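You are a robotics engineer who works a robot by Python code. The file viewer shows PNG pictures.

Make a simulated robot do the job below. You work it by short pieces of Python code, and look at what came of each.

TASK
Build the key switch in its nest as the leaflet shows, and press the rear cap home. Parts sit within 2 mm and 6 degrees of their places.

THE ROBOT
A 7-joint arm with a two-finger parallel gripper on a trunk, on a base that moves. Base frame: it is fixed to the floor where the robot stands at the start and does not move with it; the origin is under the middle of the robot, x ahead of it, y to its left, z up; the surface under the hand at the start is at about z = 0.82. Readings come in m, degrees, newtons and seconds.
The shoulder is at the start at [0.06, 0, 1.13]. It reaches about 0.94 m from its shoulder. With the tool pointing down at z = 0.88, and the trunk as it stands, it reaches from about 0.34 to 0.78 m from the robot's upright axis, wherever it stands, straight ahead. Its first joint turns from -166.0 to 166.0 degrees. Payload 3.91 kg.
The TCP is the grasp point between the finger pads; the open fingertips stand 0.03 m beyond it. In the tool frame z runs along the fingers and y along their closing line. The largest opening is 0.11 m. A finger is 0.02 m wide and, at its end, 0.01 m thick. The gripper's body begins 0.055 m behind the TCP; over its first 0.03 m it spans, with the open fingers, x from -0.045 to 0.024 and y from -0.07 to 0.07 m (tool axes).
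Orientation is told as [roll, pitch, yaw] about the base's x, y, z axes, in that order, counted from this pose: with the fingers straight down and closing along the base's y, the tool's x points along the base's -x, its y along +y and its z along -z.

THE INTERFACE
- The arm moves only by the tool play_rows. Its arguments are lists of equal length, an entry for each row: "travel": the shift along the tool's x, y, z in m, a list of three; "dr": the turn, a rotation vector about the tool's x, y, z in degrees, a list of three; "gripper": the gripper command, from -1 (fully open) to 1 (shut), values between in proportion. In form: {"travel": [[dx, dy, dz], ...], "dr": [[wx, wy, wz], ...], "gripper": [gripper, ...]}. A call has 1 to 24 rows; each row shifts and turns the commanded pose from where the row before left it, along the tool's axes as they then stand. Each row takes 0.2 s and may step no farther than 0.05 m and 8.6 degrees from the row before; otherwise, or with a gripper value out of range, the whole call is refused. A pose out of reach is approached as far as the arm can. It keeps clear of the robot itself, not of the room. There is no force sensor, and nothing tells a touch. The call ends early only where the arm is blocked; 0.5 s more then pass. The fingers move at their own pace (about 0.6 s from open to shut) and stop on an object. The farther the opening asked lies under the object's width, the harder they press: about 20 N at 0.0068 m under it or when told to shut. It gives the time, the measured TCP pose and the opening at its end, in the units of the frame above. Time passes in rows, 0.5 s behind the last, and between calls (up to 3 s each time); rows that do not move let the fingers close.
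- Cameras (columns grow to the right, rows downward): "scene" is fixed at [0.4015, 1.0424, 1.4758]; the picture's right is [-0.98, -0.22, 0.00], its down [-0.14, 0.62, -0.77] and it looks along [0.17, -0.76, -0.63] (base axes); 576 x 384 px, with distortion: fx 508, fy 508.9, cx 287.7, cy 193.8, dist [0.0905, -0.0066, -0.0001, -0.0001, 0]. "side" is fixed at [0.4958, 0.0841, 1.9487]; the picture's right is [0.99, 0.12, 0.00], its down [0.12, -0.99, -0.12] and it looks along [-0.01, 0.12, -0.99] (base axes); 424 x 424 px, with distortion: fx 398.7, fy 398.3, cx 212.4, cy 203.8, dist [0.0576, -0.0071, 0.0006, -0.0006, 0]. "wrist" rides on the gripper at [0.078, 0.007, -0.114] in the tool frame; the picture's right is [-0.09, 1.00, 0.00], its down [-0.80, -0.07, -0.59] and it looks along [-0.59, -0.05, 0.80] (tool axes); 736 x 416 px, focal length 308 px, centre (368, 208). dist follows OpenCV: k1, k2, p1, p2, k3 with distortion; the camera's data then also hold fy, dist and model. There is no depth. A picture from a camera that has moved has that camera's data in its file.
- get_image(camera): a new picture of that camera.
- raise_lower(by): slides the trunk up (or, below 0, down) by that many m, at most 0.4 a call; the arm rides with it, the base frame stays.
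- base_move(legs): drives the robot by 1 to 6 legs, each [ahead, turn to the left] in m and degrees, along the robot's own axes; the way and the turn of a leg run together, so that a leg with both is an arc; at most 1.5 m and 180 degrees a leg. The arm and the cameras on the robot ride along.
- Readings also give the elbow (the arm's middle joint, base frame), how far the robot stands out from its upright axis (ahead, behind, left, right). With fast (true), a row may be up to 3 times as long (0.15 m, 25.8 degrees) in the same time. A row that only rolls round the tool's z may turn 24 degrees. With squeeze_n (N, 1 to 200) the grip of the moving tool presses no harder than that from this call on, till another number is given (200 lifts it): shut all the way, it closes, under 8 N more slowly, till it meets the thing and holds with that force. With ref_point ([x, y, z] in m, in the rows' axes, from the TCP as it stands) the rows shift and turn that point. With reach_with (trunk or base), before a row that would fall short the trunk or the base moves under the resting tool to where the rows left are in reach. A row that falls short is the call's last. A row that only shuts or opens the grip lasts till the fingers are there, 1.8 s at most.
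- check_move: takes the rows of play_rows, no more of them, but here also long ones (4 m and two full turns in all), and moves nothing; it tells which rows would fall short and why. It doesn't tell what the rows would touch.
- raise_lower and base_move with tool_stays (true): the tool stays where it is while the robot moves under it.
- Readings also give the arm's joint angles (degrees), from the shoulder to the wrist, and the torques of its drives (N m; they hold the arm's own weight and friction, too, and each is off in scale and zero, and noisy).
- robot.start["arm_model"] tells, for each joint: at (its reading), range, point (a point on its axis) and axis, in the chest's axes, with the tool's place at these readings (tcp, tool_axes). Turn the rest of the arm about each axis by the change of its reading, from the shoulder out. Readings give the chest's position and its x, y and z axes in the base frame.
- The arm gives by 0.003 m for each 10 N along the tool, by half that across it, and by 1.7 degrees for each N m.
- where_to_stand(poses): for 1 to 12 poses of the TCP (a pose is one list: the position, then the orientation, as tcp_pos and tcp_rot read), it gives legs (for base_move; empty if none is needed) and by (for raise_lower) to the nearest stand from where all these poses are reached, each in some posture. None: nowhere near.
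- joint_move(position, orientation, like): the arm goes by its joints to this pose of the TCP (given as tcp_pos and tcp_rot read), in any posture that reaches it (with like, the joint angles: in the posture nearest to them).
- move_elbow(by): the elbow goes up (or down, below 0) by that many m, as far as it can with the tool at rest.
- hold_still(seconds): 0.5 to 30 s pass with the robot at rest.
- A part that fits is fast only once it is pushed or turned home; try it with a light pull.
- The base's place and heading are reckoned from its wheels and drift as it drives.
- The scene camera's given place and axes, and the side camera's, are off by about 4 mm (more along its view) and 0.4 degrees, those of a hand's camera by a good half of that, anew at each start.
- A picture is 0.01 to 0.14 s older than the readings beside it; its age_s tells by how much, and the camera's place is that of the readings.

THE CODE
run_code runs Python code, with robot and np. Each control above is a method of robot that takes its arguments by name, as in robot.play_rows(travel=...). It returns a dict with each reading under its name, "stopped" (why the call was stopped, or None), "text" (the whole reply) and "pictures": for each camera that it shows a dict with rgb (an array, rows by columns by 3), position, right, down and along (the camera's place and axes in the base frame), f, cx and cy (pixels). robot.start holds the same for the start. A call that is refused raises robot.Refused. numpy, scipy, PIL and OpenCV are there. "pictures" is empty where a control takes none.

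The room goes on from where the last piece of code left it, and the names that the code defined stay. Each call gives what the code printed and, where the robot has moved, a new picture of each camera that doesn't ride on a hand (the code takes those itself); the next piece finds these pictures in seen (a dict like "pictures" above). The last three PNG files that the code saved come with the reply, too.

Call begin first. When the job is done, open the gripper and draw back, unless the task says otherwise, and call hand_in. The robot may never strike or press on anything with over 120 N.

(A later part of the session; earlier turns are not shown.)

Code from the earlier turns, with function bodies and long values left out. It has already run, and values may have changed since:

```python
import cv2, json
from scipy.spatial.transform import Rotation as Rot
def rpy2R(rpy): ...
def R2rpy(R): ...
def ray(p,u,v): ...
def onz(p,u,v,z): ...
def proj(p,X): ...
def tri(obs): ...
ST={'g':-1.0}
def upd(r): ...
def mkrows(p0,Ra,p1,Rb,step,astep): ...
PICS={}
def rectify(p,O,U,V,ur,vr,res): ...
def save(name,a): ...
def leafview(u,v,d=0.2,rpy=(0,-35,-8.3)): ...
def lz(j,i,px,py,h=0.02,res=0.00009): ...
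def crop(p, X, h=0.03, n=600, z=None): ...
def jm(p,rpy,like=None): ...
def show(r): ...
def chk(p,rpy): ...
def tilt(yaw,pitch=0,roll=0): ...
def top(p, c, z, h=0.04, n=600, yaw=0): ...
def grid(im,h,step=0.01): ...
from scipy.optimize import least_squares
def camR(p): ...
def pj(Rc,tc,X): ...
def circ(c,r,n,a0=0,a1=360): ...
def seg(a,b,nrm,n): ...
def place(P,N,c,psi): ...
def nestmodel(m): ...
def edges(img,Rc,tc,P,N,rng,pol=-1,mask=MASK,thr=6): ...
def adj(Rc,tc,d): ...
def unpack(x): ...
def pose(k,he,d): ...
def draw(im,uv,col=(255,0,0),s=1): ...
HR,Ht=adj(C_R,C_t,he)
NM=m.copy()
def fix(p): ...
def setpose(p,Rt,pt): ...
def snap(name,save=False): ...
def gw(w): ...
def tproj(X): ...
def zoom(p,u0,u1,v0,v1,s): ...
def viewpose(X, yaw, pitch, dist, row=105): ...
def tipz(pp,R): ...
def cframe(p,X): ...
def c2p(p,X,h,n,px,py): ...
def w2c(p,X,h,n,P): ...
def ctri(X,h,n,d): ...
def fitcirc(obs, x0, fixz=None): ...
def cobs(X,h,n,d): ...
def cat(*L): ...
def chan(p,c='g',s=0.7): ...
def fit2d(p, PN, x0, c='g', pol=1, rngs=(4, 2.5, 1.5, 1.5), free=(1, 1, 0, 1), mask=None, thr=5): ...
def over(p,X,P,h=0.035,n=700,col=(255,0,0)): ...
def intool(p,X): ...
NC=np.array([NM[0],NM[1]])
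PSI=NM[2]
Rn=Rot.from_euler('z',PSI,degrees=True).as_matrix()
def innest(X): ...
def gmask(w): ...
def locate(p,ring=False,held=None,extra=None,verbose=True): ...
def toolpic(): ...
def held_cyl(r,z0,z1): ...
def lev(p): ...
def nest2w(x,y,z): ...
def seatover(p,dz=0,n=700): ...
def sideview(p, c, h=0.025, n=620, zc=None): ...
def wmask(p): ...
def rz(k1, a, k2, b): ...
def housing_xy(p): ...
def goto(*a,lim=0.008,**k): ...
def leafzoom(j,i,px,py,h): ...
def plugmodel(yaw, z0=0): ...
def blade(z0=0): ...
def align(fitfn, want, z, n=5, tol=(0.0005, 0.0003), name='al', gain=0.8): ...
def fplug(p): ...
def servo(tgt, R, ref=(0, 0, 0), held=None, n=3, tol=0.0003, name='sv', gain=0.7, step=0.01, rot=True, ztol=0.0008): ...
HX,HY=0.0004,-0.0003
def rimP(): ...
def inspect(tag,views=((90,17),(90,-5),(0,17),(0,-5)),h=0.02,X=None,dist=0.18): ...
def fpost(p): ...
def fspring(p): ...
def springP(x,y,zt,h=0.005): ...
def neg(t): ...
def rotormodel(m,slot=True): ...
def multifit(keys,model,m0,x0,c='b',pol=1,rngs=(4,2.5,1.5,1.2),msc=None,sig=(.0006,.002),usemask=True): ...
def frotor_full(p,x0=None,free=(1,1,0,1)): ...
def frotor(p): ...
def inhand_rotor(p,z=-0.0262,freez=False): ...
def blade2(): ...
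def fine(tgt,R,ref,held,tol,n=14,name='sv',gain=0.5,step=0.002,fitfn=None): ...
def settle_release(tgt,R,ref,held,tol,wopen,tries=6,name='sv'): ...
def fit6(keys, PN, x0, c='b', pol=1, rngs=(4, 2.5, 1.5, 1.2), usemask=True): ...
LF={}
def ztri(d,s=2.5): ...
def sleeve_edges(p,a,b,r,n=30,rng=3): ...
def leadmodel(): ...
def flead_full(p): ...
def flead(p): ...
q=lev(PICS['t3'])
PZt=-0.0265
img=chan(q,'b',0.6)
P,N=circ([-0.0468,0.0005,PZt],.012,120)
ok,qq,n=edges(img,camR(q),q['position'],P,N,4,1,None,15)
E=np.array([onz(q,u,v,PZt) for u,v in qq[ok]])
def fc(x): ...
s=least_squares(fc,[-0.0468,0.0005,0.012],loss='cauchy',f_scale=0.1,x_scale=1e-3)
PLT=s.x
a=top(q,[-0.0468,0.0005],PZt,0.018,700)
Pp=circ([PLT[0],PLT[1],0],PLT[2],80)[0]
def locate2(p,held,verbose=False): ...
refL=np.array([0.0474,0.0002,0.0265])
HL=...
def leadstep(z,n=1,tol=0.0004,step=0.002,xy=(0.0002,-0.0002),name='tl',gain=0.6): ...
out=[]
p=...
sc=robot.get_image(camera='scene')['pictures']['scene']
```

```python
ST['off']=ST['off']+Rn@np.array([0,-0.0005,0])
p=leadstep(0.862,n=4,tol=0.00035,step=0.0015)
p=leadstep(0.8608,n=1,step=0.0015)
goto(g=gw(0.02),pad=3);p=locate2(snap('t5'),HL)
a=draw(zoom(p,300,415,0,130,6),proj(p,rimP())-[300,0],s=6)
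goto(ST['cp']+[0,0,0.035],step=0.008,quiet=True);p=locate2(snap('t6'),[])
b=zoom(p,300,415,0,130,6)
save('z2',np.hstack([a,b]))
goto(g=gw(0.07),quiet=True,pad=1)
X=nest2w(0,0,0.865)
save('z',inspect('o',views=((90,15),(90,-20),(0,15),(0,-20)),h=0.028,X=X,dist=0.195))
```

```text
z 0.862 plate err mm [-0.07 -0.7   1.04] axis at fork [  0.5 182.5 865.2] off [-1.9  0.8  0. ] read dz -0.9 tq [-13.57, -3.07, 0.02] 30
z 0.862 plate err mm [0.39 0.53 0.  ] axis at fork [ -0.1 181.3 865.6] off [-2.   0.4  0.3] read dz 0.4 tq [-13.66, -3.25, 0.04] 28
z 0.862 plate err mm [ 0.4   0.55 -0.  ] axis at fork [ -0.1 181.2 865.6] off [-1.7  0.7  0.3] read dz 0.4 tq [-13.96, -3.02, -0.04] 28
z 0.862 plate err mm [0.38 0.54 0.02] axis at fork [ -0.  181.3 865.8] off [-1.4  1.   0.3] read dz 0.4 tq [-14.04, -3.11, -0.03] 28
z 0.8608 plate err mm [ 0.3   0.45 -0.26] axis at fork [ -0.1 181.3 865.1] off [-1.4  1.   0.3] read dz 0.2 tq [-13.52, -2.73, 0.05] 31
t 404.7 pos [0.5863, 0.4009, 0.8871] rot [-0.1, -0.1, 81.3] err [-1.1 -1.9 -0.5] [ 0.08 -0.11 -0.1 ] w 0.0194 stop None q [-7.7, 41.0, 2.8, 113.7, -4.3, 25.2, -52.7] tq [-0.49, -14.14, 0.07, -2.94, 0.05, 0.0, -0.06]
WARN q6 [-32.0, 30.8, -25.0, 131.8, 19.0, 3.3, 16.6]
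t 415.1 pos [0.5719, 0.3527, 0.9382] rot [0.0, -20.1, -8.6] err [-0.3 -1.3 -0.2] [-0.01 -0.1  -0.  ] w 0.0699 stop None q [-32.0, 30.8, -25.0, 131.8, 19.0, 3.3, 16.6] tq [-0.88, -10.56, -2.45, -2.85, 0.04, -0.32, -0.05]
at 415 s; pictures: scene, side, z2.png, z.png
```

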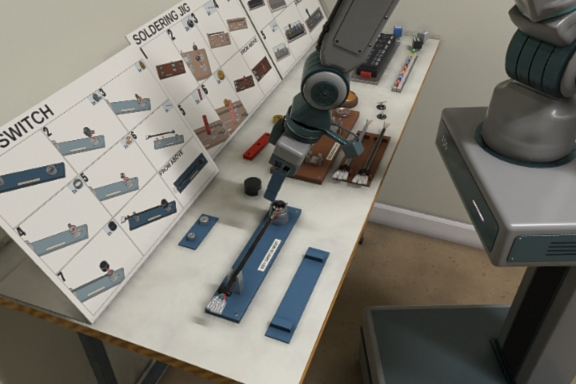

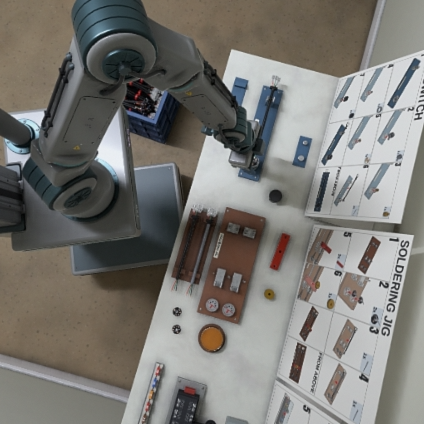

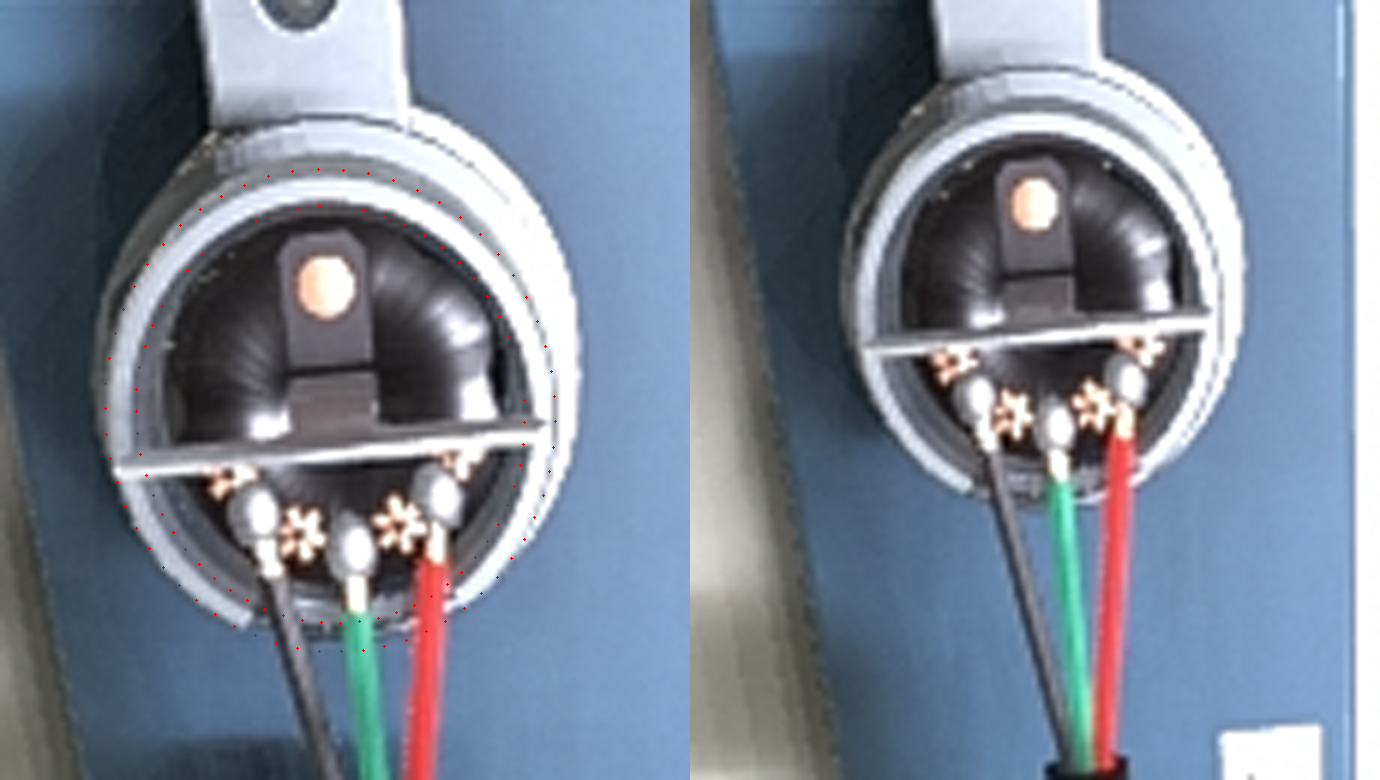

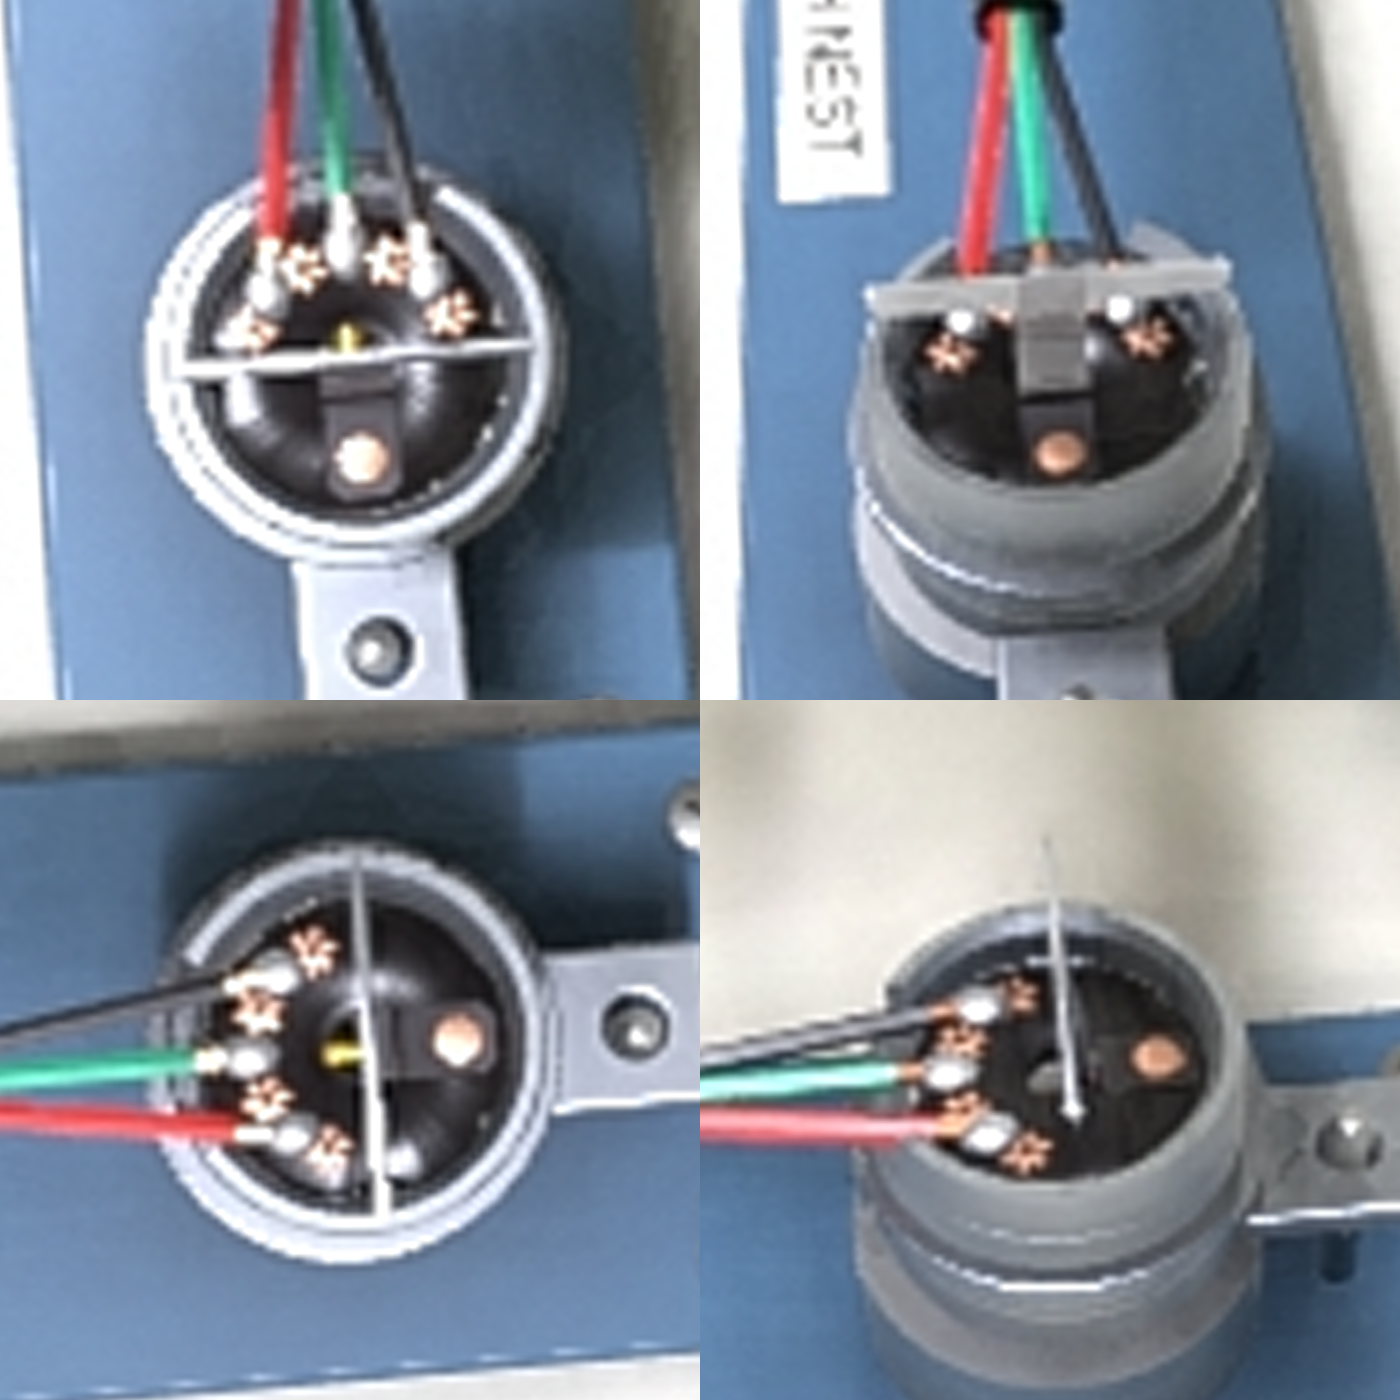

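```python
X=nest2w(0,0,0.865)
G={'rivet':dict(o0=(362,458),o1=(361,453),o2=(461,336),o3=(457,357)),'A':dict(o0=(250,330),o1=(249,353),o2=(324,459),o3=(326,452)),'B':dict(o0=(301,268),o2=(266,401),o3=(266,410)),'C':dict(o0=(388,262),o2=(258,308),o3=(261,340)),'D':dict(o0=(449,314),o1=(447,337),o2=(311,249),o3=(317,294)),'bar1':dict(o0=(172,373),o1=(168,298),o2=(382,522)),'bar2':dict(o0=(540,343),o1=(531,268),o2=(355,155))}
for k,v in G.items():
    Y,e=ctri(X,.028,700,v);print(k,(innest(Y)*1e3).round(1),'shift',((innest(Y)-innest(LF[k]))*1e3).round(1),e)
goto([0.60,0.33,0.96],R=tilt(PSI))
jm([0.63,0.29,0.96],[0,0,PSI],like=[5,35,0,110,0,35,20])
Cc=np.array([0.654,0.268,0.834])
for i,(y,pi,dist,row) in enumerate([(-25,-22,0.19,85),(-25,12,0.19,100),(-70,-25,0.19,85),(25,-22,0.19,85),(70,0,0.19,100)]):
    pp,R=viewpose(Cc,y,pi,dist,row);pp[2]=max(pp[2],pp[2]+0.872-tipz(pp,R))
    goto(pp,R=R,pad=2,quiet=True);p=snap(f'u{i}');print(pp,p['q'])
ims=[np.clip((crop(PICS[k],Cc,0.028,600)/255.)**0.7*255,0,255).astype(np.uint8) for k in['u0','u1','u2','u3','u4','c1']]
save('z',np.vstack([np.hstack(ims[:3]),np.hstack(ims[3:])]))
```

```text
rivet [  0.3  -8.8 862.8] shift [96.   0.4 25.5] [0.1, 0.17, 0.41, 0.22]
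A [ -8.1   2.6 862.5] shift [95.8  0.7 24.8] [0.3, 0.09, 0.42, 0.13]
B [ -3.4   7.1 862.5] shift [95.9  0.4 24.5] [0.05, 0.05, 0.01]
C [  3.9   7.1 862.3] shift [96.1  0.5 24.2] [0.2, 0.2, 0.02]
D [  8.3   2.4 862.5] shift [95.9  0.5 25.1] [0.05, 0.25, 0.29, 0.22]
bar1 [-13.7  -1.1 874.6] shift [96.1  0.4 25.3] [0.09, 0.03, 0.12]
bar2 [ 14.2  -1.2 875.1] shift [96.1  0.4 25.6] [0.1, 0.12, 0.15]
t 416.2 pos [0.6003, 0.3306, 0.9587] rot [0.0, 0.0, -8.3] err [ 0.3  0.6 -1.3] [0.  0.  0.3] w 0.0699 stop None q [-16.3, 32.2, -18.8, 116.3, 17.8, 34.3, 8.6] tq [0.27, -12.02, -1.76, -3.73, 0.11, -0.11, -0.08]
t 417.8 pos [0.6297, 0.2889, 0.9608] rot [-0.1, 0.0, -8.4] err [-0.3 -1.1  0.8] [-0.1   0.01  0.2 ] w 0.0699 stop None q [4.8, 32.7, 0.1, 112.2, -0.2, 35.1, 18.8] tq [-0.91, -13.29, -0.57, -3.69, 0.12, -0.03, -0.05]
WARN q6 [-15.4, 39.6, -21.9, 120.9, -1.9, 4.4, 41.9]
[0.6527 0.2646 0.9099] [-15.4, 39.6, -21.9, 120.9, -1.9, 4.4, 41.9]
[0.6841 0.2507 0.9034] [14.3, 48.4, 2.7, 93.1, 4.9, 49.3, 23.9]
[0.6493 0.2703 0.9098] [-31.1, 48.3, -36.4, 111.1, 3.1, 26.7, 87.0]
WARN q6 [25.1, 37.9, 16.3, 122.1, -48.8, 1.3, 24.3]
[0.6557 0.2648 0.9099] [25.1, 37.9, 16.3, 122.1, -48.8, 1.3, 24.3]
[0.6639 0.2866 0.9021] [38.3, 52.8, 44.8, 105.6, -52.7, 45.1, -19.8]
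at 428 s; pictures: scene, side, z.png
```

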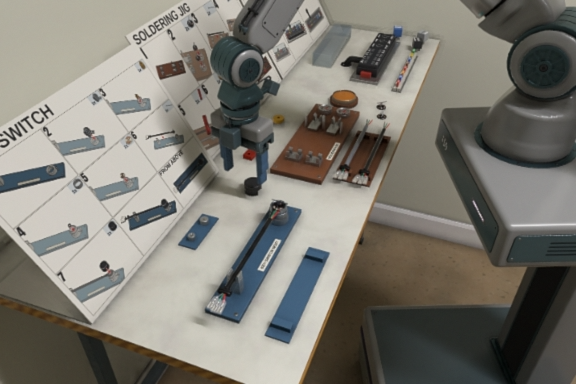

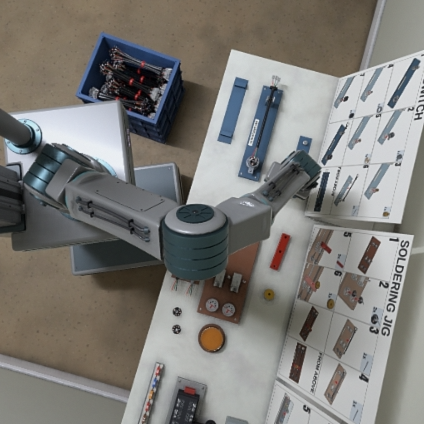

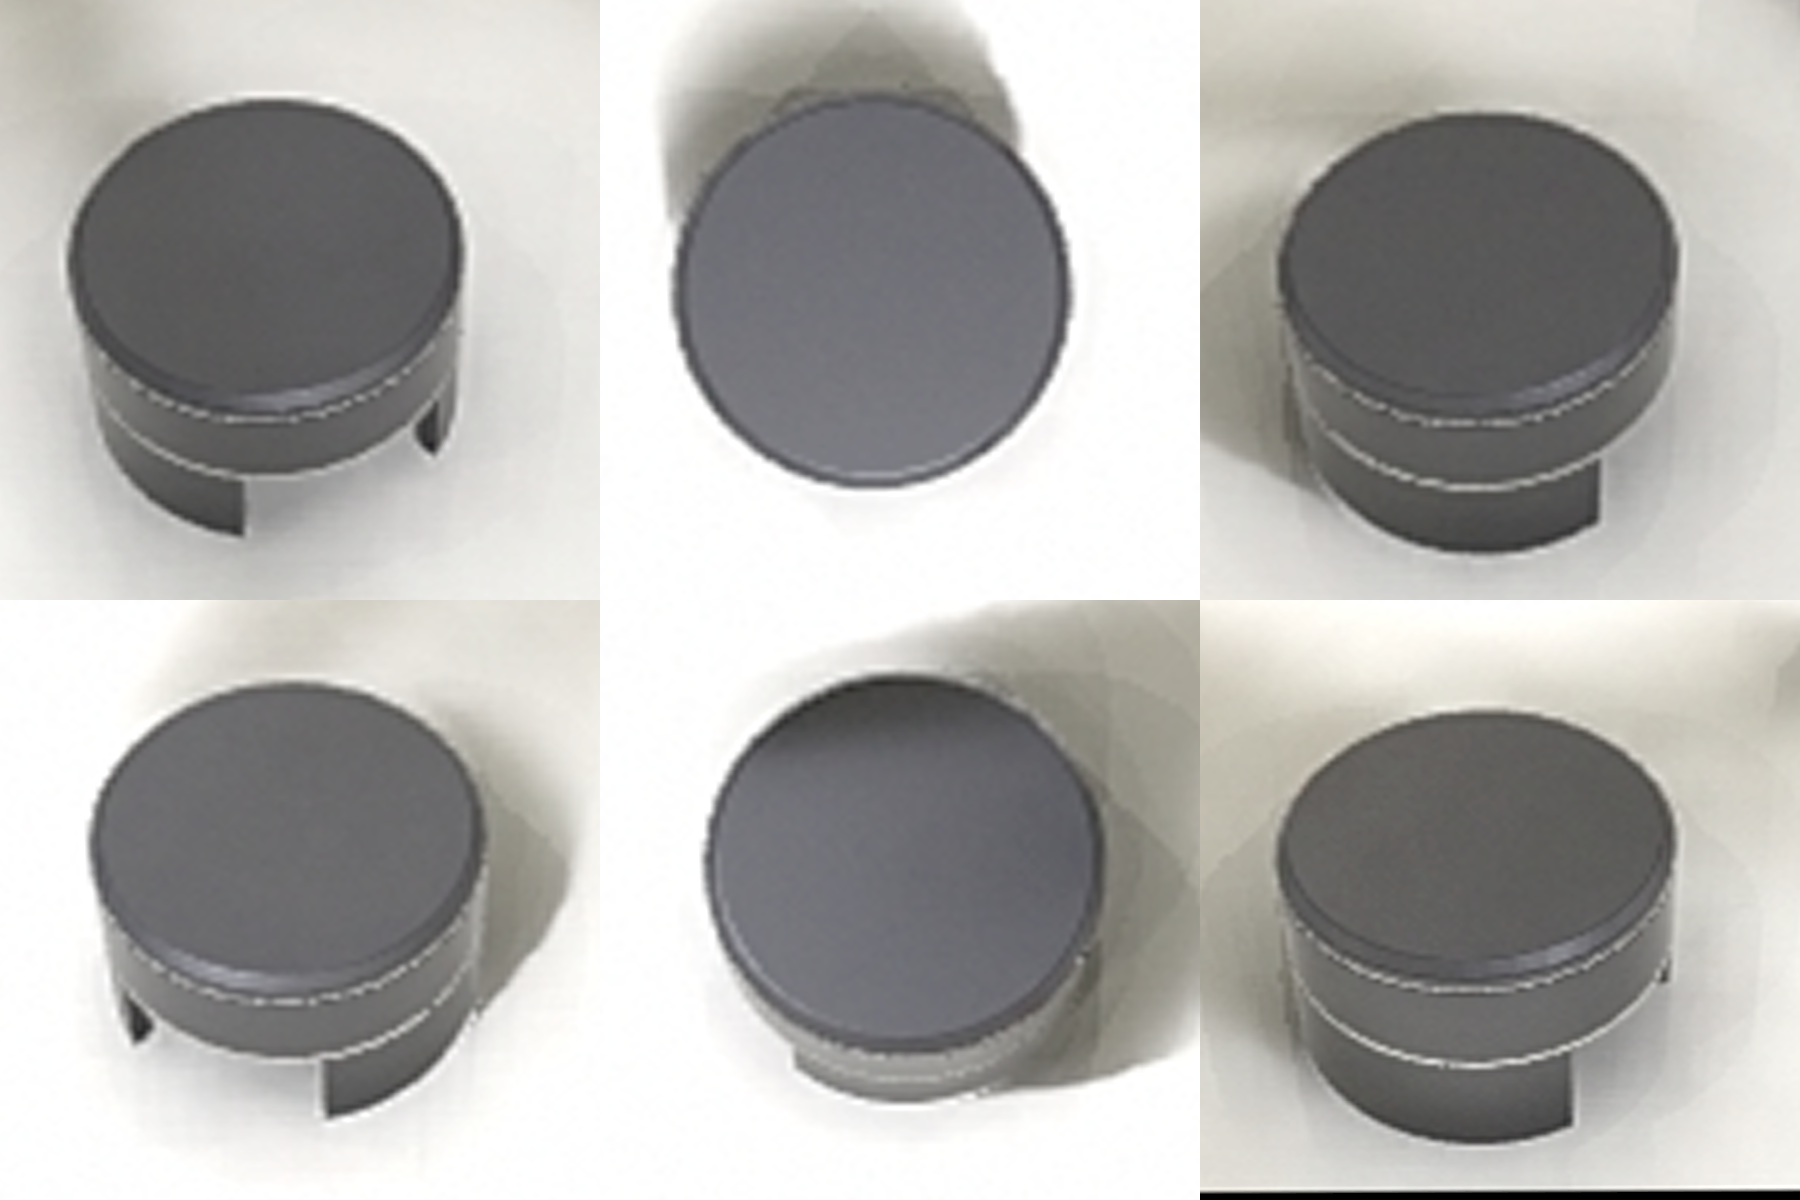

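```python
tc={'u0':[(68,258),(464,258),(268,98),(265,420)],'u1':[(74,290),(472,290),(272,92),(272,490)],'u2':[(78,265),(478,265),(280,112),(280,425)],'u3':[(90,240),(487,240),(290,82),(288,402)],'u4':[(104,262),(504,262),(303,73),(303,455)]}
xc,e=fitcirc(cobs(Cc,.028,600,tc),[0.654,0.268,0.842,0.018]);print(xc,e)
for nm,d in {'L':dict(u0=(243,537),u2=(398,521),u3=(135,446),c1=(373,525)),'R':dict(u0=(434,456),u3=(328,518),c1=(468,383),u4=(199,468)),'Lt':dict(u0=(245,479),u2=(399,459),c1=(371,453)),'Rt':dict(u3=(324,460),u0=(437,400))}.items():
    Y,e=ctri(Cc,.028,600,d);v=Y[:2]-xc[:2];print(nm,Y,e,np.linalg.norm(v),np.degrees(np.arctan2(v[1],v[0]))%360)
def capmodel(m):
    r,h,hn,a=m
    L=[circ([0,0,h],r,40,180-70,180+70),circ([0,0,0],r,8,a+4,a+40),circ([0,0,0],r,8,-a-40,-a-4)]
    return cat(*L)
```

```text
[0.6555 0.2698 0.8414 0.0181] [ 0.38 -0.81  0.15  0.39 -0.04 -0.48 -0.22 -0.18 -0.21 -0.    0.51  0.29 -0.35  0.2   0.5   0.16  0.17 -0.36 -0.64  0.54 -0.  ]
L [0.6413 0.281  0.8209] [0.67, 0.17, 0.37, 0.58] 0.018049334447971525 141.58041381353377
R [0.6399 0.2606 0.8207] [0.99, 0.29, 0.44, 0.49] 0.01810615052774647 210.54635678578217
Lt [0.6412 0.281  0.8312] [0.16, 0.29, 0.37] 0.01812952312236528 141.7689996327035
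Rt [0.641 0.261 0.829] [0.19, 0.19] 0.016956630856129615 211.27334149211535
at 428 s; pictures: none, as the robot has not moved
```

```python
CY=176.1;CZ=0.8208;CH=xc[2]-CZ
def capm(yaw): return cat(circ([0,0,CH],.0181,30,yaw-70,yaw+70),circ([0,0,0],.0181,30,yaw+115,yaw+245))
def fcap(p):
    x,q=fit2d(p,capm(CY),[xc[0],xc[1],CZ,0],c='g',pol=1,free=(1,1,0,0),mask=gmask(p['w']));return x[:3]
goto([xc[0],xc[1],0.92],R=tilt(100),g=gw(0.052),quiet=True)
goto([xc[0],xc[1],0.92],R=tilt(CY),quiet=True)
goto([xc[0],xc[1],0.885],step=0.012,pad=2)
p,X=align(fcap,(0,0.0005),0.885,n=2)
p,X=align(fcap,(0,0.0005),0.8590,n=5,tol=(0.0007,0.0004));show(ST['r']);print(R2rpy(p['Rt']))
a=over(p,X+[0,0,.01],place(*capm(CY),X,0)[0],h=0.035,n=700)
goto(g=gw(0.041),pad=2,squeeze_n=20)
goto(g=1,pad=6);p=snap('v0');print(p['pt'],intool(p,fcap(p))*1e3)
b=over(p,X+[0,0,.01],place(*capm(CY),fcap(p),0)[0],h=0.035,n=700)
save('z',np.hstack([a,b]))
```

```text
t 433.1 pos [0.6553, 0.2705, 0.8852] rot [0.0, 0.2, 176.1] err [-0.2  0.7  0.2] [-0.01 -0.2  -0.  ] w 0.052 stop None q [50.0, 64.4, 59.9, 107.8, -70.8, 55.6, -116.6] tq [-0.07, -14.4, 7.18, -1.73, -0.04, -0.12, 0.0]
align 0 part in tool mm [ 0.58  0.86 64.45] z err -0.25
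align 1 part in tool mm [-0.83  0.23 64.38] z err -0.18
align 0 part in tool mm [-0.85  0.24 64.38] z err -26.18
align 1 part in tool mm [ 0.2   1.15 37.73] z err 0.47
align 2 part in tool mm [-0.15  0.06 37.48] z err 0.72
align 3 part in tool mm [-0.14  0.18 38.31] z err -0.11
t 437.1 pos [0.6552, 0.2693, 0.8588] rot [-0.2, 0.2, 176.3] err [-0.1 -0.3 -0.6] [ 0.19 -0.21  0.2 ] w 0.052 stop None q [48.7, 66.5, 57.2, 107.1, -73.1, 53.5, -115.6] tq [-0.31, -14.42, 6.72, -1.65, 0.02, 0.0, -0.04]
[ -0.1807   0.1564 176.3058]
t 438.1 pos [0.6553, 0.2693, 0.8586] rot [-0.2, 0.2, 176.3] err [ 0.  -0.3 -0.8] [ 0.19 -0.21  0.2 ] w 0.0406 stop None q [48.7, 66.5, 57.2, 107.1, -73.1, 53.5, -115.6] tq [-0.49, -14.39, 6.86, -1.64, 0.03, -0.04, -0.05]
t 439.9 pos [0.6553, 0.2693, 0.8585] rot [-0.2, 0.2, 176.3] err [ 0.  -0.3 -0.9] [ 0.19 -0.21  0.2 ] w 0.0359 stop None q [48.6, 66.5, 57.1, 107.0, -73.1, 53.5, -115.6] tq [-0.52, -14.28, 6.83, -1.68, 0.04, -0.04, -0.05]
[0.6556 0.2691 0.8588] [-0.238   0.399  38.0203]
at 440 s; pictures: scene, side, z.png
```

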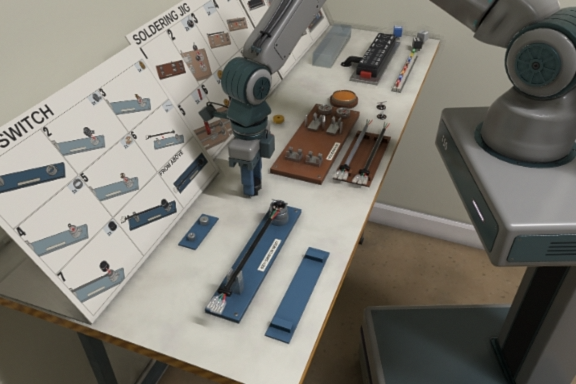

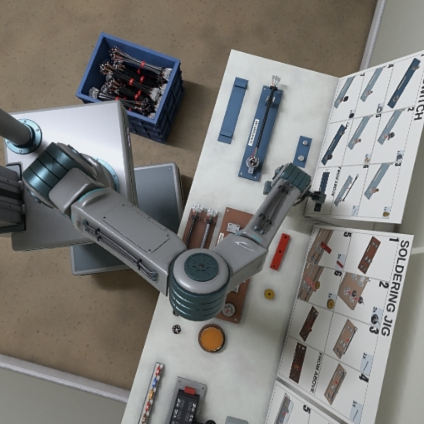

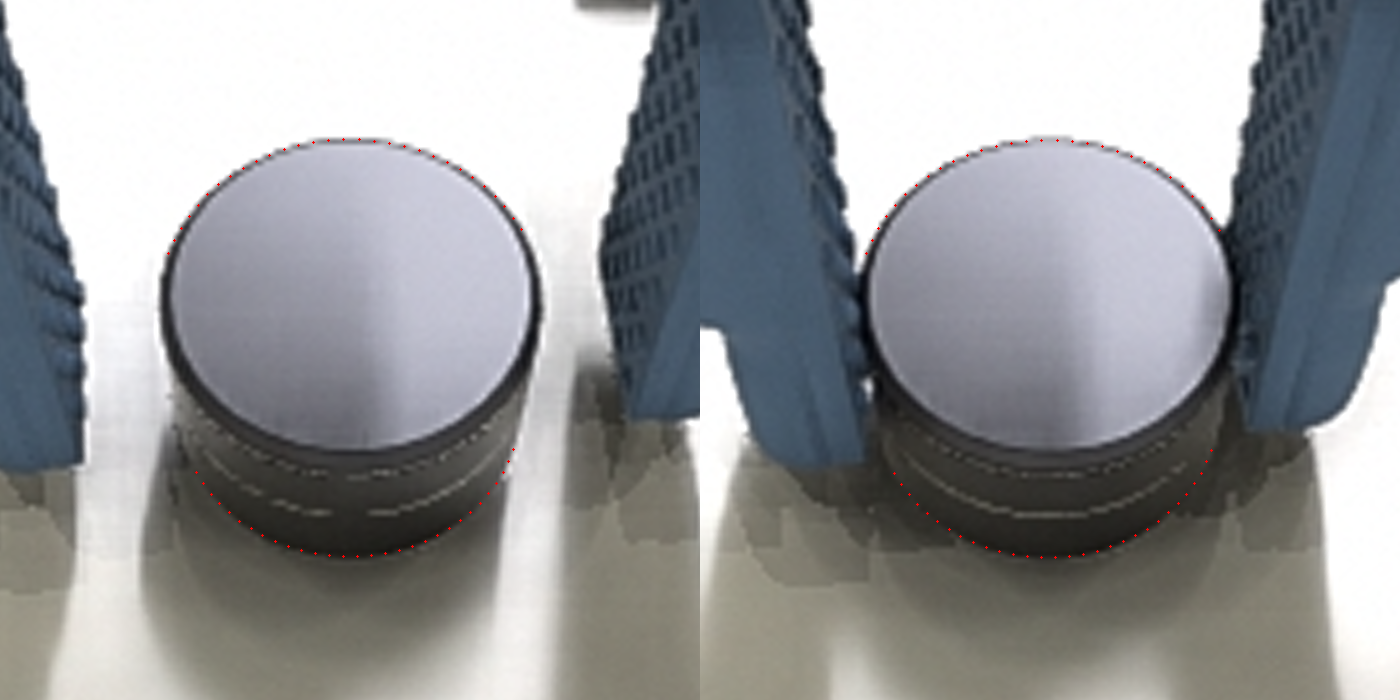

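```python
for k in['m0','m2','o0','o2']:
    x,q=fit2d(PICS[k],cat(circ([0,0,0],.0175,24,PSI-50,PSI+55),circ([0,0,0],.0175,24,PSI+125,PSI+230)),list(nest2w(HX,HY,0.856))+[0],c='r',pol=-1,free=(1,1,0,0),rngs=(2,1.5,1));print(k,(innest(x[:3])*1e3).round(2),q)
goto(ST['cp']+[0,0,0.012],step=0.004,quiet=True)
goto([xc[0],xc[1],0.945],step=0.015,quiet=True);p=snap('v1')
print(fit2d(lev(p),capm(0),[0.0002,0.0004,-0.038,0],c='g',pol=1,free=(1,1,0,0),mask=gmask(p['w'])))
goto([0.62,0.31,0.945],R=tilt(128),step=0.02,astep=6,quiet=True)
goto([NC[0],NC[1],0.945],R=tilt(PSI+90+0.2),step=0.02,astep=6)
refC=np.array([-0.0002,0.0004,0.038]);HC=[held_cyl(.0195,.015,.039)]
ST['off']=np.array([-0.001,-0.0008,-0.0005])
p=servo(nest2w(HX,HY,0.882),tilt(PSI+90+0.2),ref=refC,held=HC,n=4,rot=False,step=0.006,name='v2')
print(fit2d(lev(p),capm(0),[0.0002,0.0004,-0.038,0],c='g',pol=1,free=(1,1,0,0),mask=gmask(p['w'])))
save('z',over(p,nest2w(0,-0.008,0.865),rimP(),h=0.045,n=900))
sc=robot.get_image(camera='scene')['pictures']['scene']
save('z2',cv2.resize(sc['rgb'][160:250,235:325],None,fx=10,fy=10,interpolation=cv2.INTER_CUBIC))
```

```text
m0 [  0.6   -0.01 856.  ] (37, 48, 0.15)
m2 [  0.71  -0.32 856.  ] (32, 48, 0.11)
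o0 [  0.51  -0.43 856.  ] (32, 48, 0.15)
o2 [  0.19   0.16 856.  ] (41, 48, 0.15)
(array([ 0.0003,  0.0003, -0.038 ,  0.    ]), (55, 60, 0.19))
t 446.4 pos [0.5806, 0.3554, 0.9449] rot [0.0, 0.1, 81.6] err [-0.8  0.2 -0.1] [-0.1   0.01 -0.  ] w 0.0359 stop None q [34.7, 43.5, 50.4, 118.4, -51.1, 43.0, -18.1] tq [-0.05, -11.72, 4.37, -3.07, 0.12, 0.09, -0.08]
servo 0 err nest mm [-1.06  0.2   1.09] rot [-0.09  0.08 -0.27] off [-1.  -0.8 -0.5] w 0.0359 tq2 -12.74
servo 1 err nest mm [-0.17  0.52  0.68] rot [ 0.02  0.09 -0.24] off [-1.7 -0.6  0.3] w 0.0359 tq2 -12.13
servo 2 err nest mm [-0.15  0.43 -0.29] rot [ 0.06  0.14 -0.27] off [-1.8 -0.2  0.7] w 0.0359 tq2 -12.27
servo 3 err nest mm [ 0.13 -0.54 -0.01] rot [ 0.01  0.07 -0.24] off [-1.8  0.1  0.5] w 0.0359 tq2 -12.25
(array([ 0.0001,  0.0003, -0.038 ,  0.    ]), (38, 60, 0.22))
at 450 s; pictures: scene, side, z.png, z2.png
```

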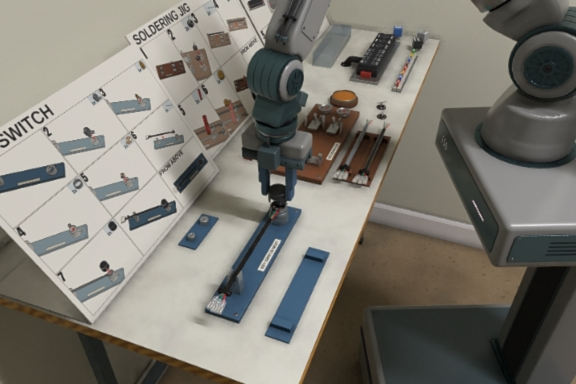

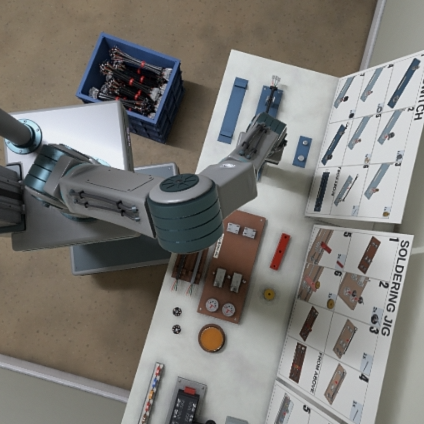

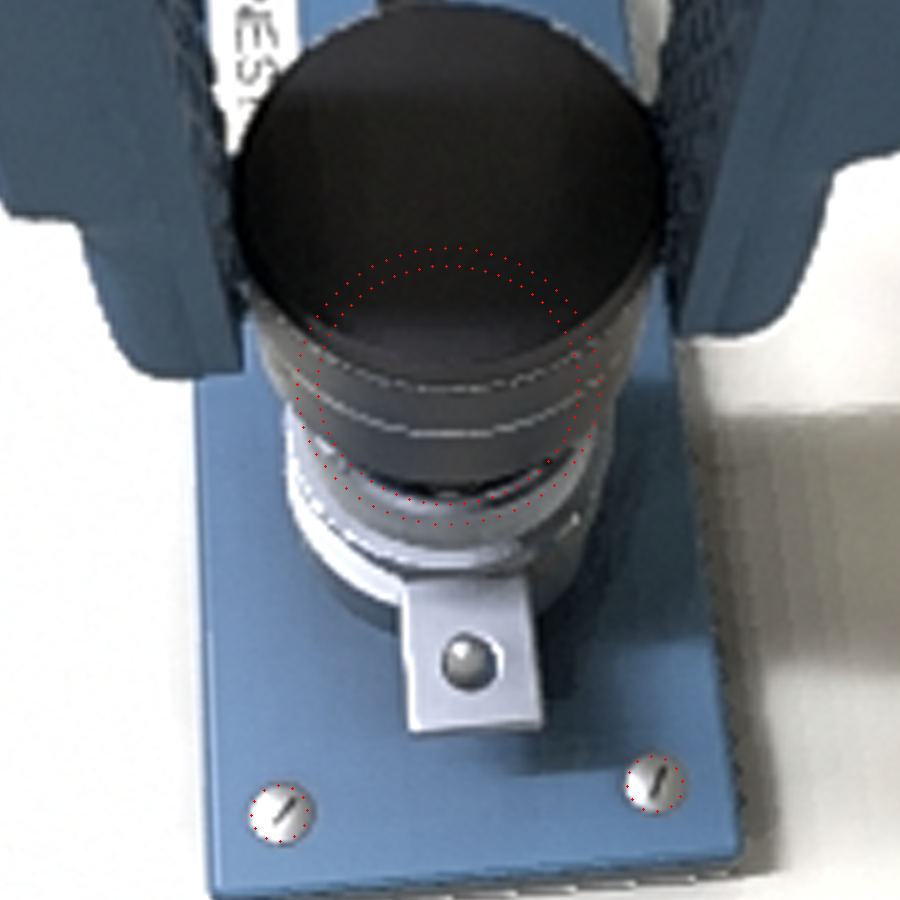

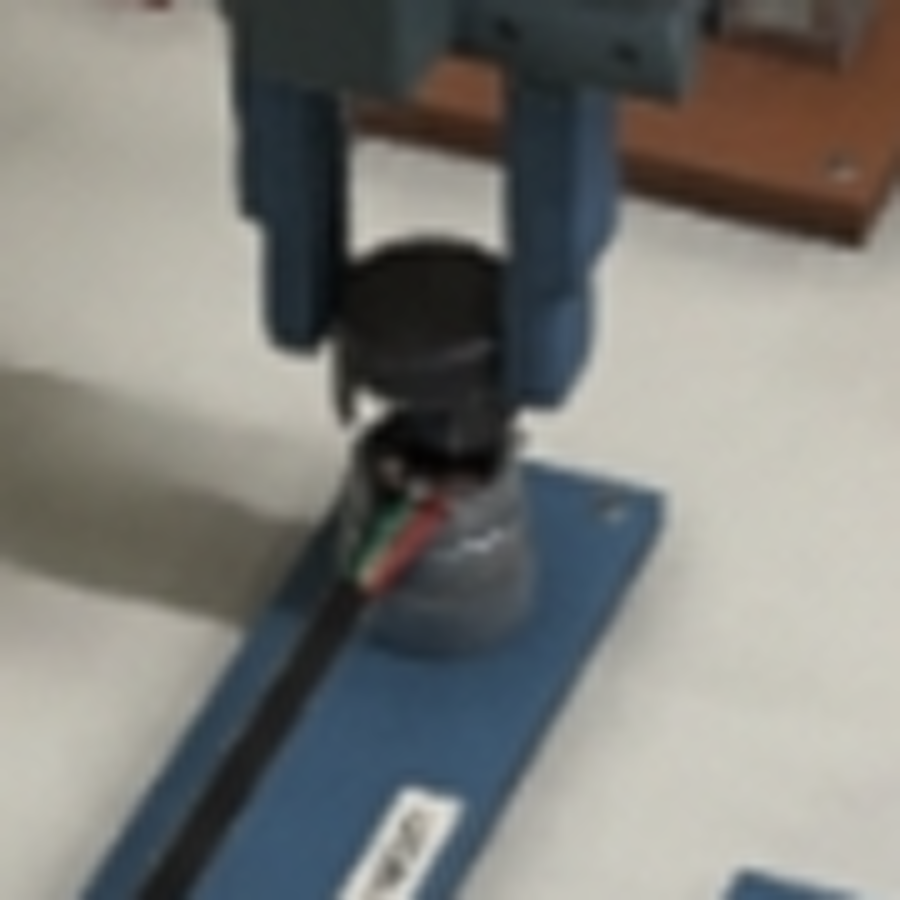

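```python
RC=tilt(PSI+90);refC=np.array([-0.0002,0.00035,0.038])
ST['off']=np.array([-0.0017,-0.0002,0.0004])
out=[]
for z,n in[(0.877,3),(0.872,2),(0.8675,6),(0.8645,1),(0.862,1),(0.860,1)]:
    print('z',z);p=fine(nest2w(HX,HY,z),RC,refC,HC,(0.00035,0.00035,0.002),n=n,step=0.0015,name='v3')
    out.append(over(p,nest2w(0,-0.008,0.865),None,h=0.035,n=600))
    print('   read dz',round((ST['p']-ST['cp'])[2]*1e3,1),ST['r']['joint torques'],fit2d(lev(p),circ([0,0,CH],.0181,30,-70,70),[0.0002,0.0004,-0.038,0],c='g',pol=1,free=(1,1,0,0),mask=gmask(p['w'])))
save('z',np.vstack([np.hstack(out[:3]),np.hstack(out[3:])]))
```

```text
z 0.877
fine 0 err nest mm [0.63 0.08 0.05] rot [-0.01  0.12 -0.48] off [-1.7 -0.2  0.4] w 0.0359 tq2 -12.74
fine 1 err nest mm [ 0.64 -0.06  0.17] rot [-0.01  0.12 -0.46] off [-1.4 -0.2  0.4] w 0.0359 tq2 -12.45
fine 2 err nest mm [0.11 0.83 0.19] rot [-0.01  0.09 -0.45] off [-1.1 -0.3  0.5] w 0.0359 tq2 -12.39
   read dz -0.3 [-0.74, -12.39, 4.37, -2.51, 0.05, 0.0, -0.05] (array([ 0.0001,  0.0003, -0.038 ,  0.    ]), (25, 30, 0.18))
z 0.872
fine 0 err nest mm [-0.45  0.59 -0.79] rot [-0.1   0.11 -0.43] off [-1.1 -0.3  0.5] w 0.0359 tq2 -12.72
fine 1 err nest mm [-0.46  0.7  -0.91] rot [-0.03  0.09 -0.42] off [-1.3  0.   0.2] w 0.0359 tq2 -12.51
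   read dz -0.2 [-0.41, -12.51, 4.36, -2.54, 0.06, 0.0, -0.04] (array([ 0.0001,  0.0004, -0.038 ,  0.    ]), (25, 30, 0.23))
z 0.8675
fine 0 err nest mm [-0.25 -0.37  0.38] rot [-0.09  0.06 -0.41] off [-1.3  0.   0.2] w 0.0359 tq2 -12.73
fine 1 err nest mm [-0.24 -0.34  0.27] rot [-0.02  0.05 -0.41] off [-1.4 -0.1  0.3] w 0.0359 tq2 -12.65
   read dz -0.7 [-0.48, -12.65, 4.43, -2.56, 0.04, -0.01, -0.04] (array([ 0.0003,  0.0003, -0.038 ,  0.    ]), (25, 30, 0.23))
z 0.8645
fine 0 err nest mm [-0.81  0.58  0.6 ] rot [ 0.03  0.07 -0.41] off [-1.4 -0.1  0.3] w 0.0359 tq2 -12.53
   read dz -0.4 [-0.2, -12.53, 4.37, -2.54, 0.09, 0.0, -0.07] (array([ 0.0002,  0.0004, -0.038 ,  0.    ]), (26, 30, 0.27))
z 0.862
fine 0 err nest mm [-0.78  0.41  0.16] rot [ 0.02  0.09 -0.44] off [-1.4 -0.1  0.3] w 0.0359 tq2 -12.78
   read dz -0.3 [-0.64, -12.78, 4.24, -2.44, 0.04, -0.03, -0.04] (array([ 0.0003,  0.0002, -0.038 ,  0.    ]), (25, 30, 0.19))
z 0.86
fine 0 err nest mm [-0.75  0.38  0.37] rot [ 0.02  0.08 -0.44] off [-1.4 -0.1  0.3] w 0.0359 tq2 -12.98
   read dz -1.2 [-0.62, -12.98, 4.25, -2.33, -0.01, -0.08, 0.0] (array([ 0.0003,  0.0002, -0.038 ,  0.    ]), (25, 30, 0.21))
at 459 s; pictures: scene, side, z.png
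```

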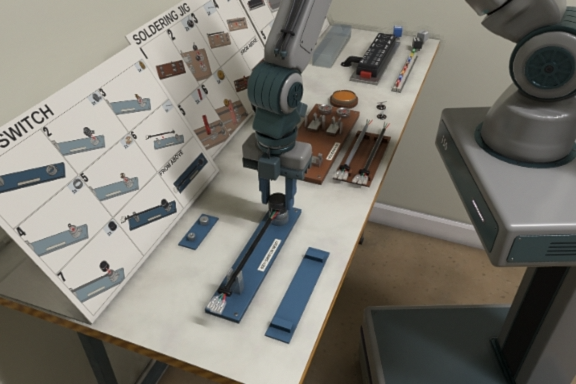

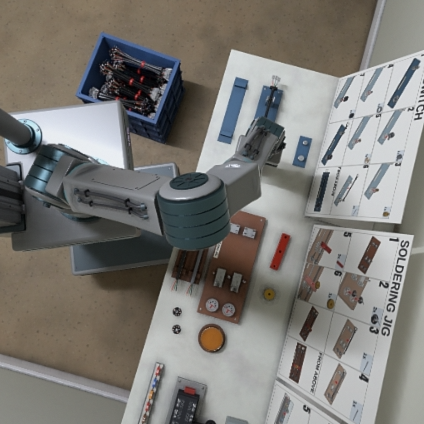

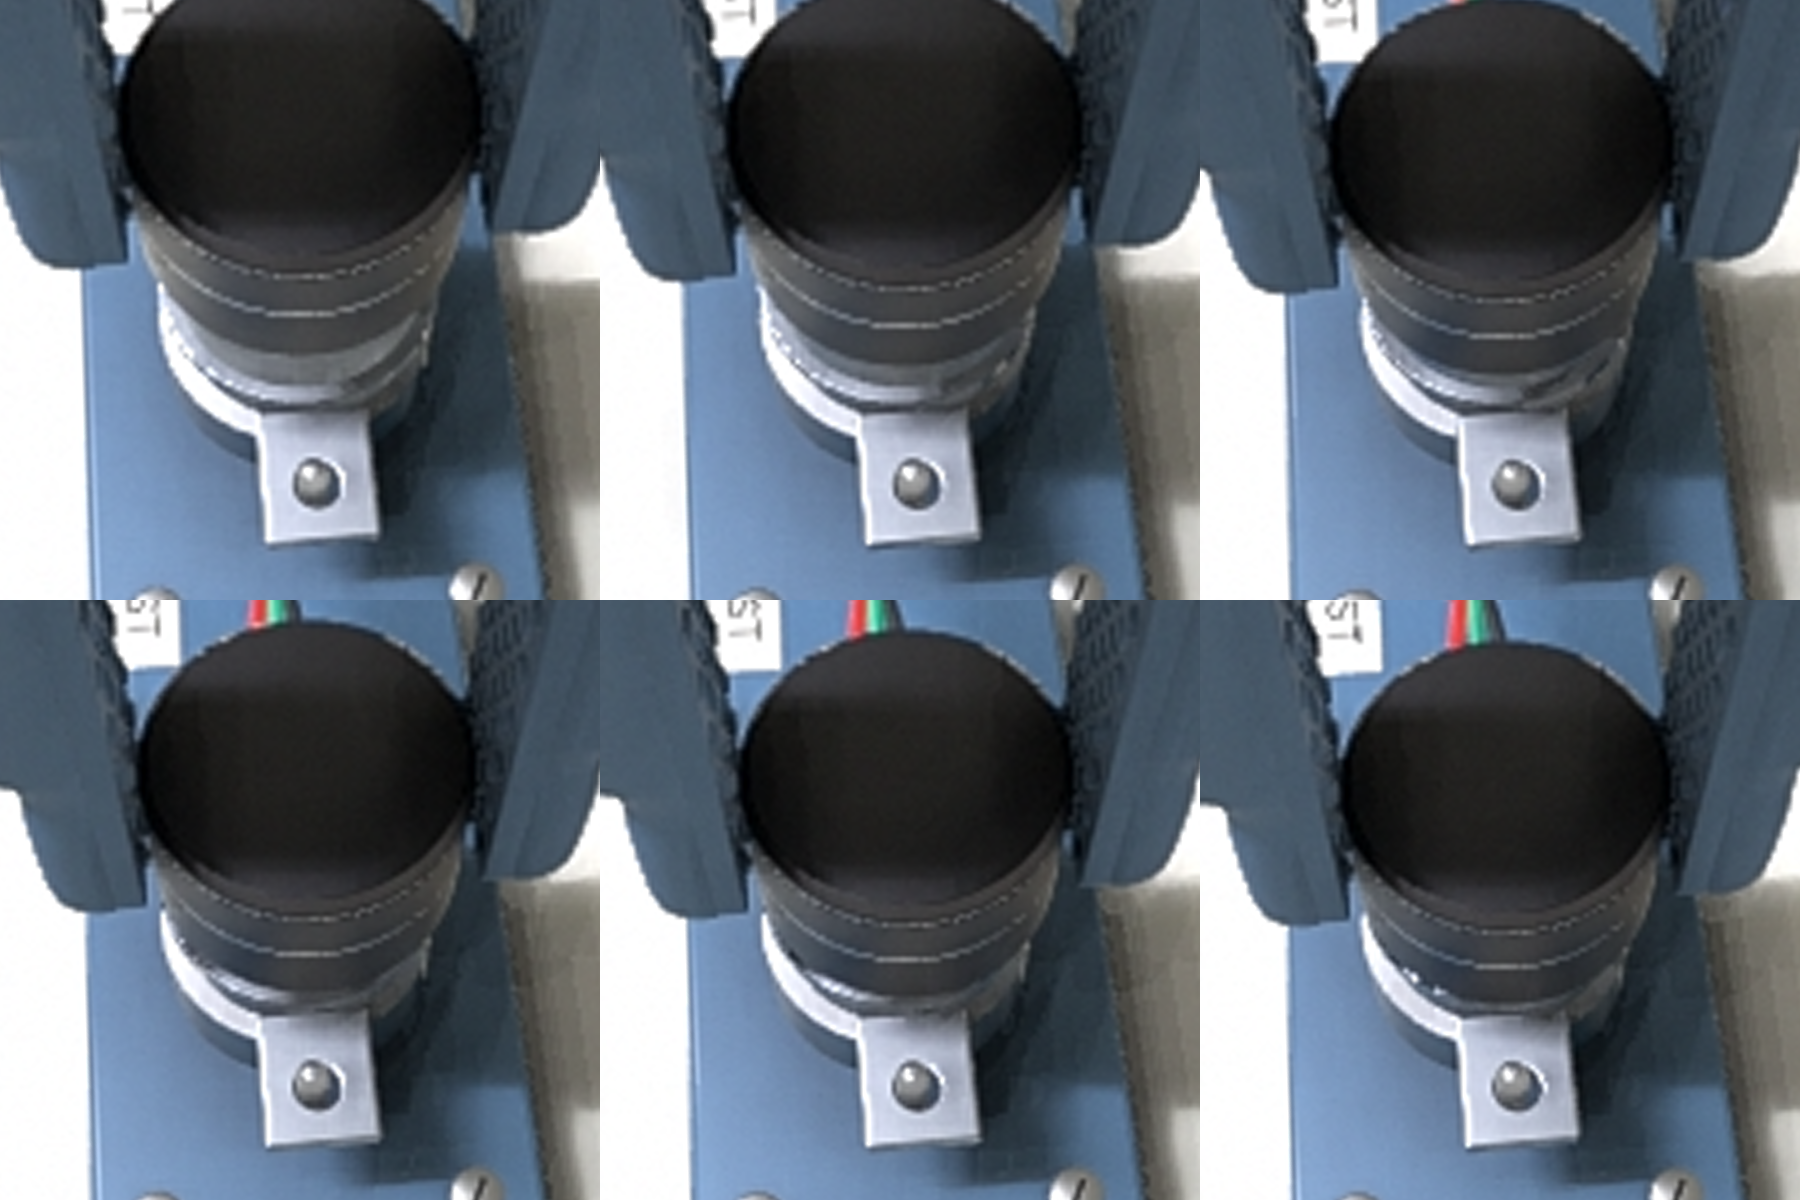

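```python
out=[]
ST['off']=ST['off']+Rn@np.array([-0.0004,0.0002,0])
for z,n in[(0.860,5),(0.8585,2),(0.857,1),(0.8555,1),(0.854,1)]:
    print('z',z);p=fine(nest2w(0.0002,-0.0001,z),RC,refC,HC,(0.0004,0.0004,0.003),n=n,step=0.0015,name='v3')
    out.append(over(p,nest2w(0,-0.008,0.865),None,h=0.035,n=600))
    print('   read dz',round((ST['p']-ST['cp'])[2]*1e3,1),ST['r']['joint torques'],fit2d(lev(p),circ([0,0,CH],.0181,30,-70,70),[0.0002,0.0004,-0.038,0],c='g',pol=1,free=(1,1,0,0),mask=gmask(p['w'])))
    if (ST['p']-ST['cp'])[2]>0.0022: break
while len(out)<6: out.append(out[-1]*0)
save('z',np.vstack([np.hstack(out[:3]),np.hstack(out[3:])]))
```

```text
z 0.86
fine 0 err nest mm [0.2  0.04 0.24] rot [ 0.03  0.08 -0.43] off [-1.8  0.1  0.3] w 0.0359 tq2 -12.54
   read dz 0.1 [-0.32, -12.54, 4.41, -2.43, 0.08, 0.01, -0.06] (array([ 0.0002,  0.0002, -0.038 ,  0.    ]), (25, 30, 0.29))
z 0.8585
fine 0 err nest mm [ 0.23 -0.13  0.35] rot [ 0.05  0.1  -0.38] off [-1.8  0.1  0.3] w 0.0359 tq2 -12.8
   read dz -0.6 [-0.69, -12.8, 4.34, -2.39, 0.07, -0.02, -0.03] (array([ 0.0003,  0.0002, -0.038 ,  0.    ]), (25, 30, 0.24))
z 0.857
fine 0 err nest mm [ 0.27 -0.1  -0.21] rot [ 0.04  0.08 -0.39] off [-1.8  0.1  0.3] w 0.0359 tq2 -12.97
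   read dz -0.7 [-0.69, -12.97, 4.18, -2.26, 0.02, -0.16, -0.02] (array([ 0.0002,  0.0003, -0.038 ,  0.    ]), (25, 30, 0.24))
z 0.8555
fine 0 err nest mm [ 0.24 -0.11 -1.57] rot [ 0.05  0.17 -0.39] off [-1.8  0.1  0.3] w 0.0359 tq2 -12.09
   read dz 0.8 [-0.56, -12.09, 3.88, -2.17, 0.05, -0.12, -0.03] (array([ 0.0002,  0.0003, -0.038 ,  0.    ]), (25, 30, 0.24))
z 0.854
fine 0 err nest mm [ 0.22 -0.24 -3.21] rot [ 0.27  0.26 -0.35] off [-1.8  0.1  0.3] w 0.0359 tq2 -10.56
   read dz 2.2 [-1.23, -10.56, 3.86, -1.62, 0.15, -0.58, -0.08] (array([ 0.0002,  0.0003, -0.038 ,  0.    ]), (25, 30, 0.18))
at 463 s; pictures: scene, side, z.png
```

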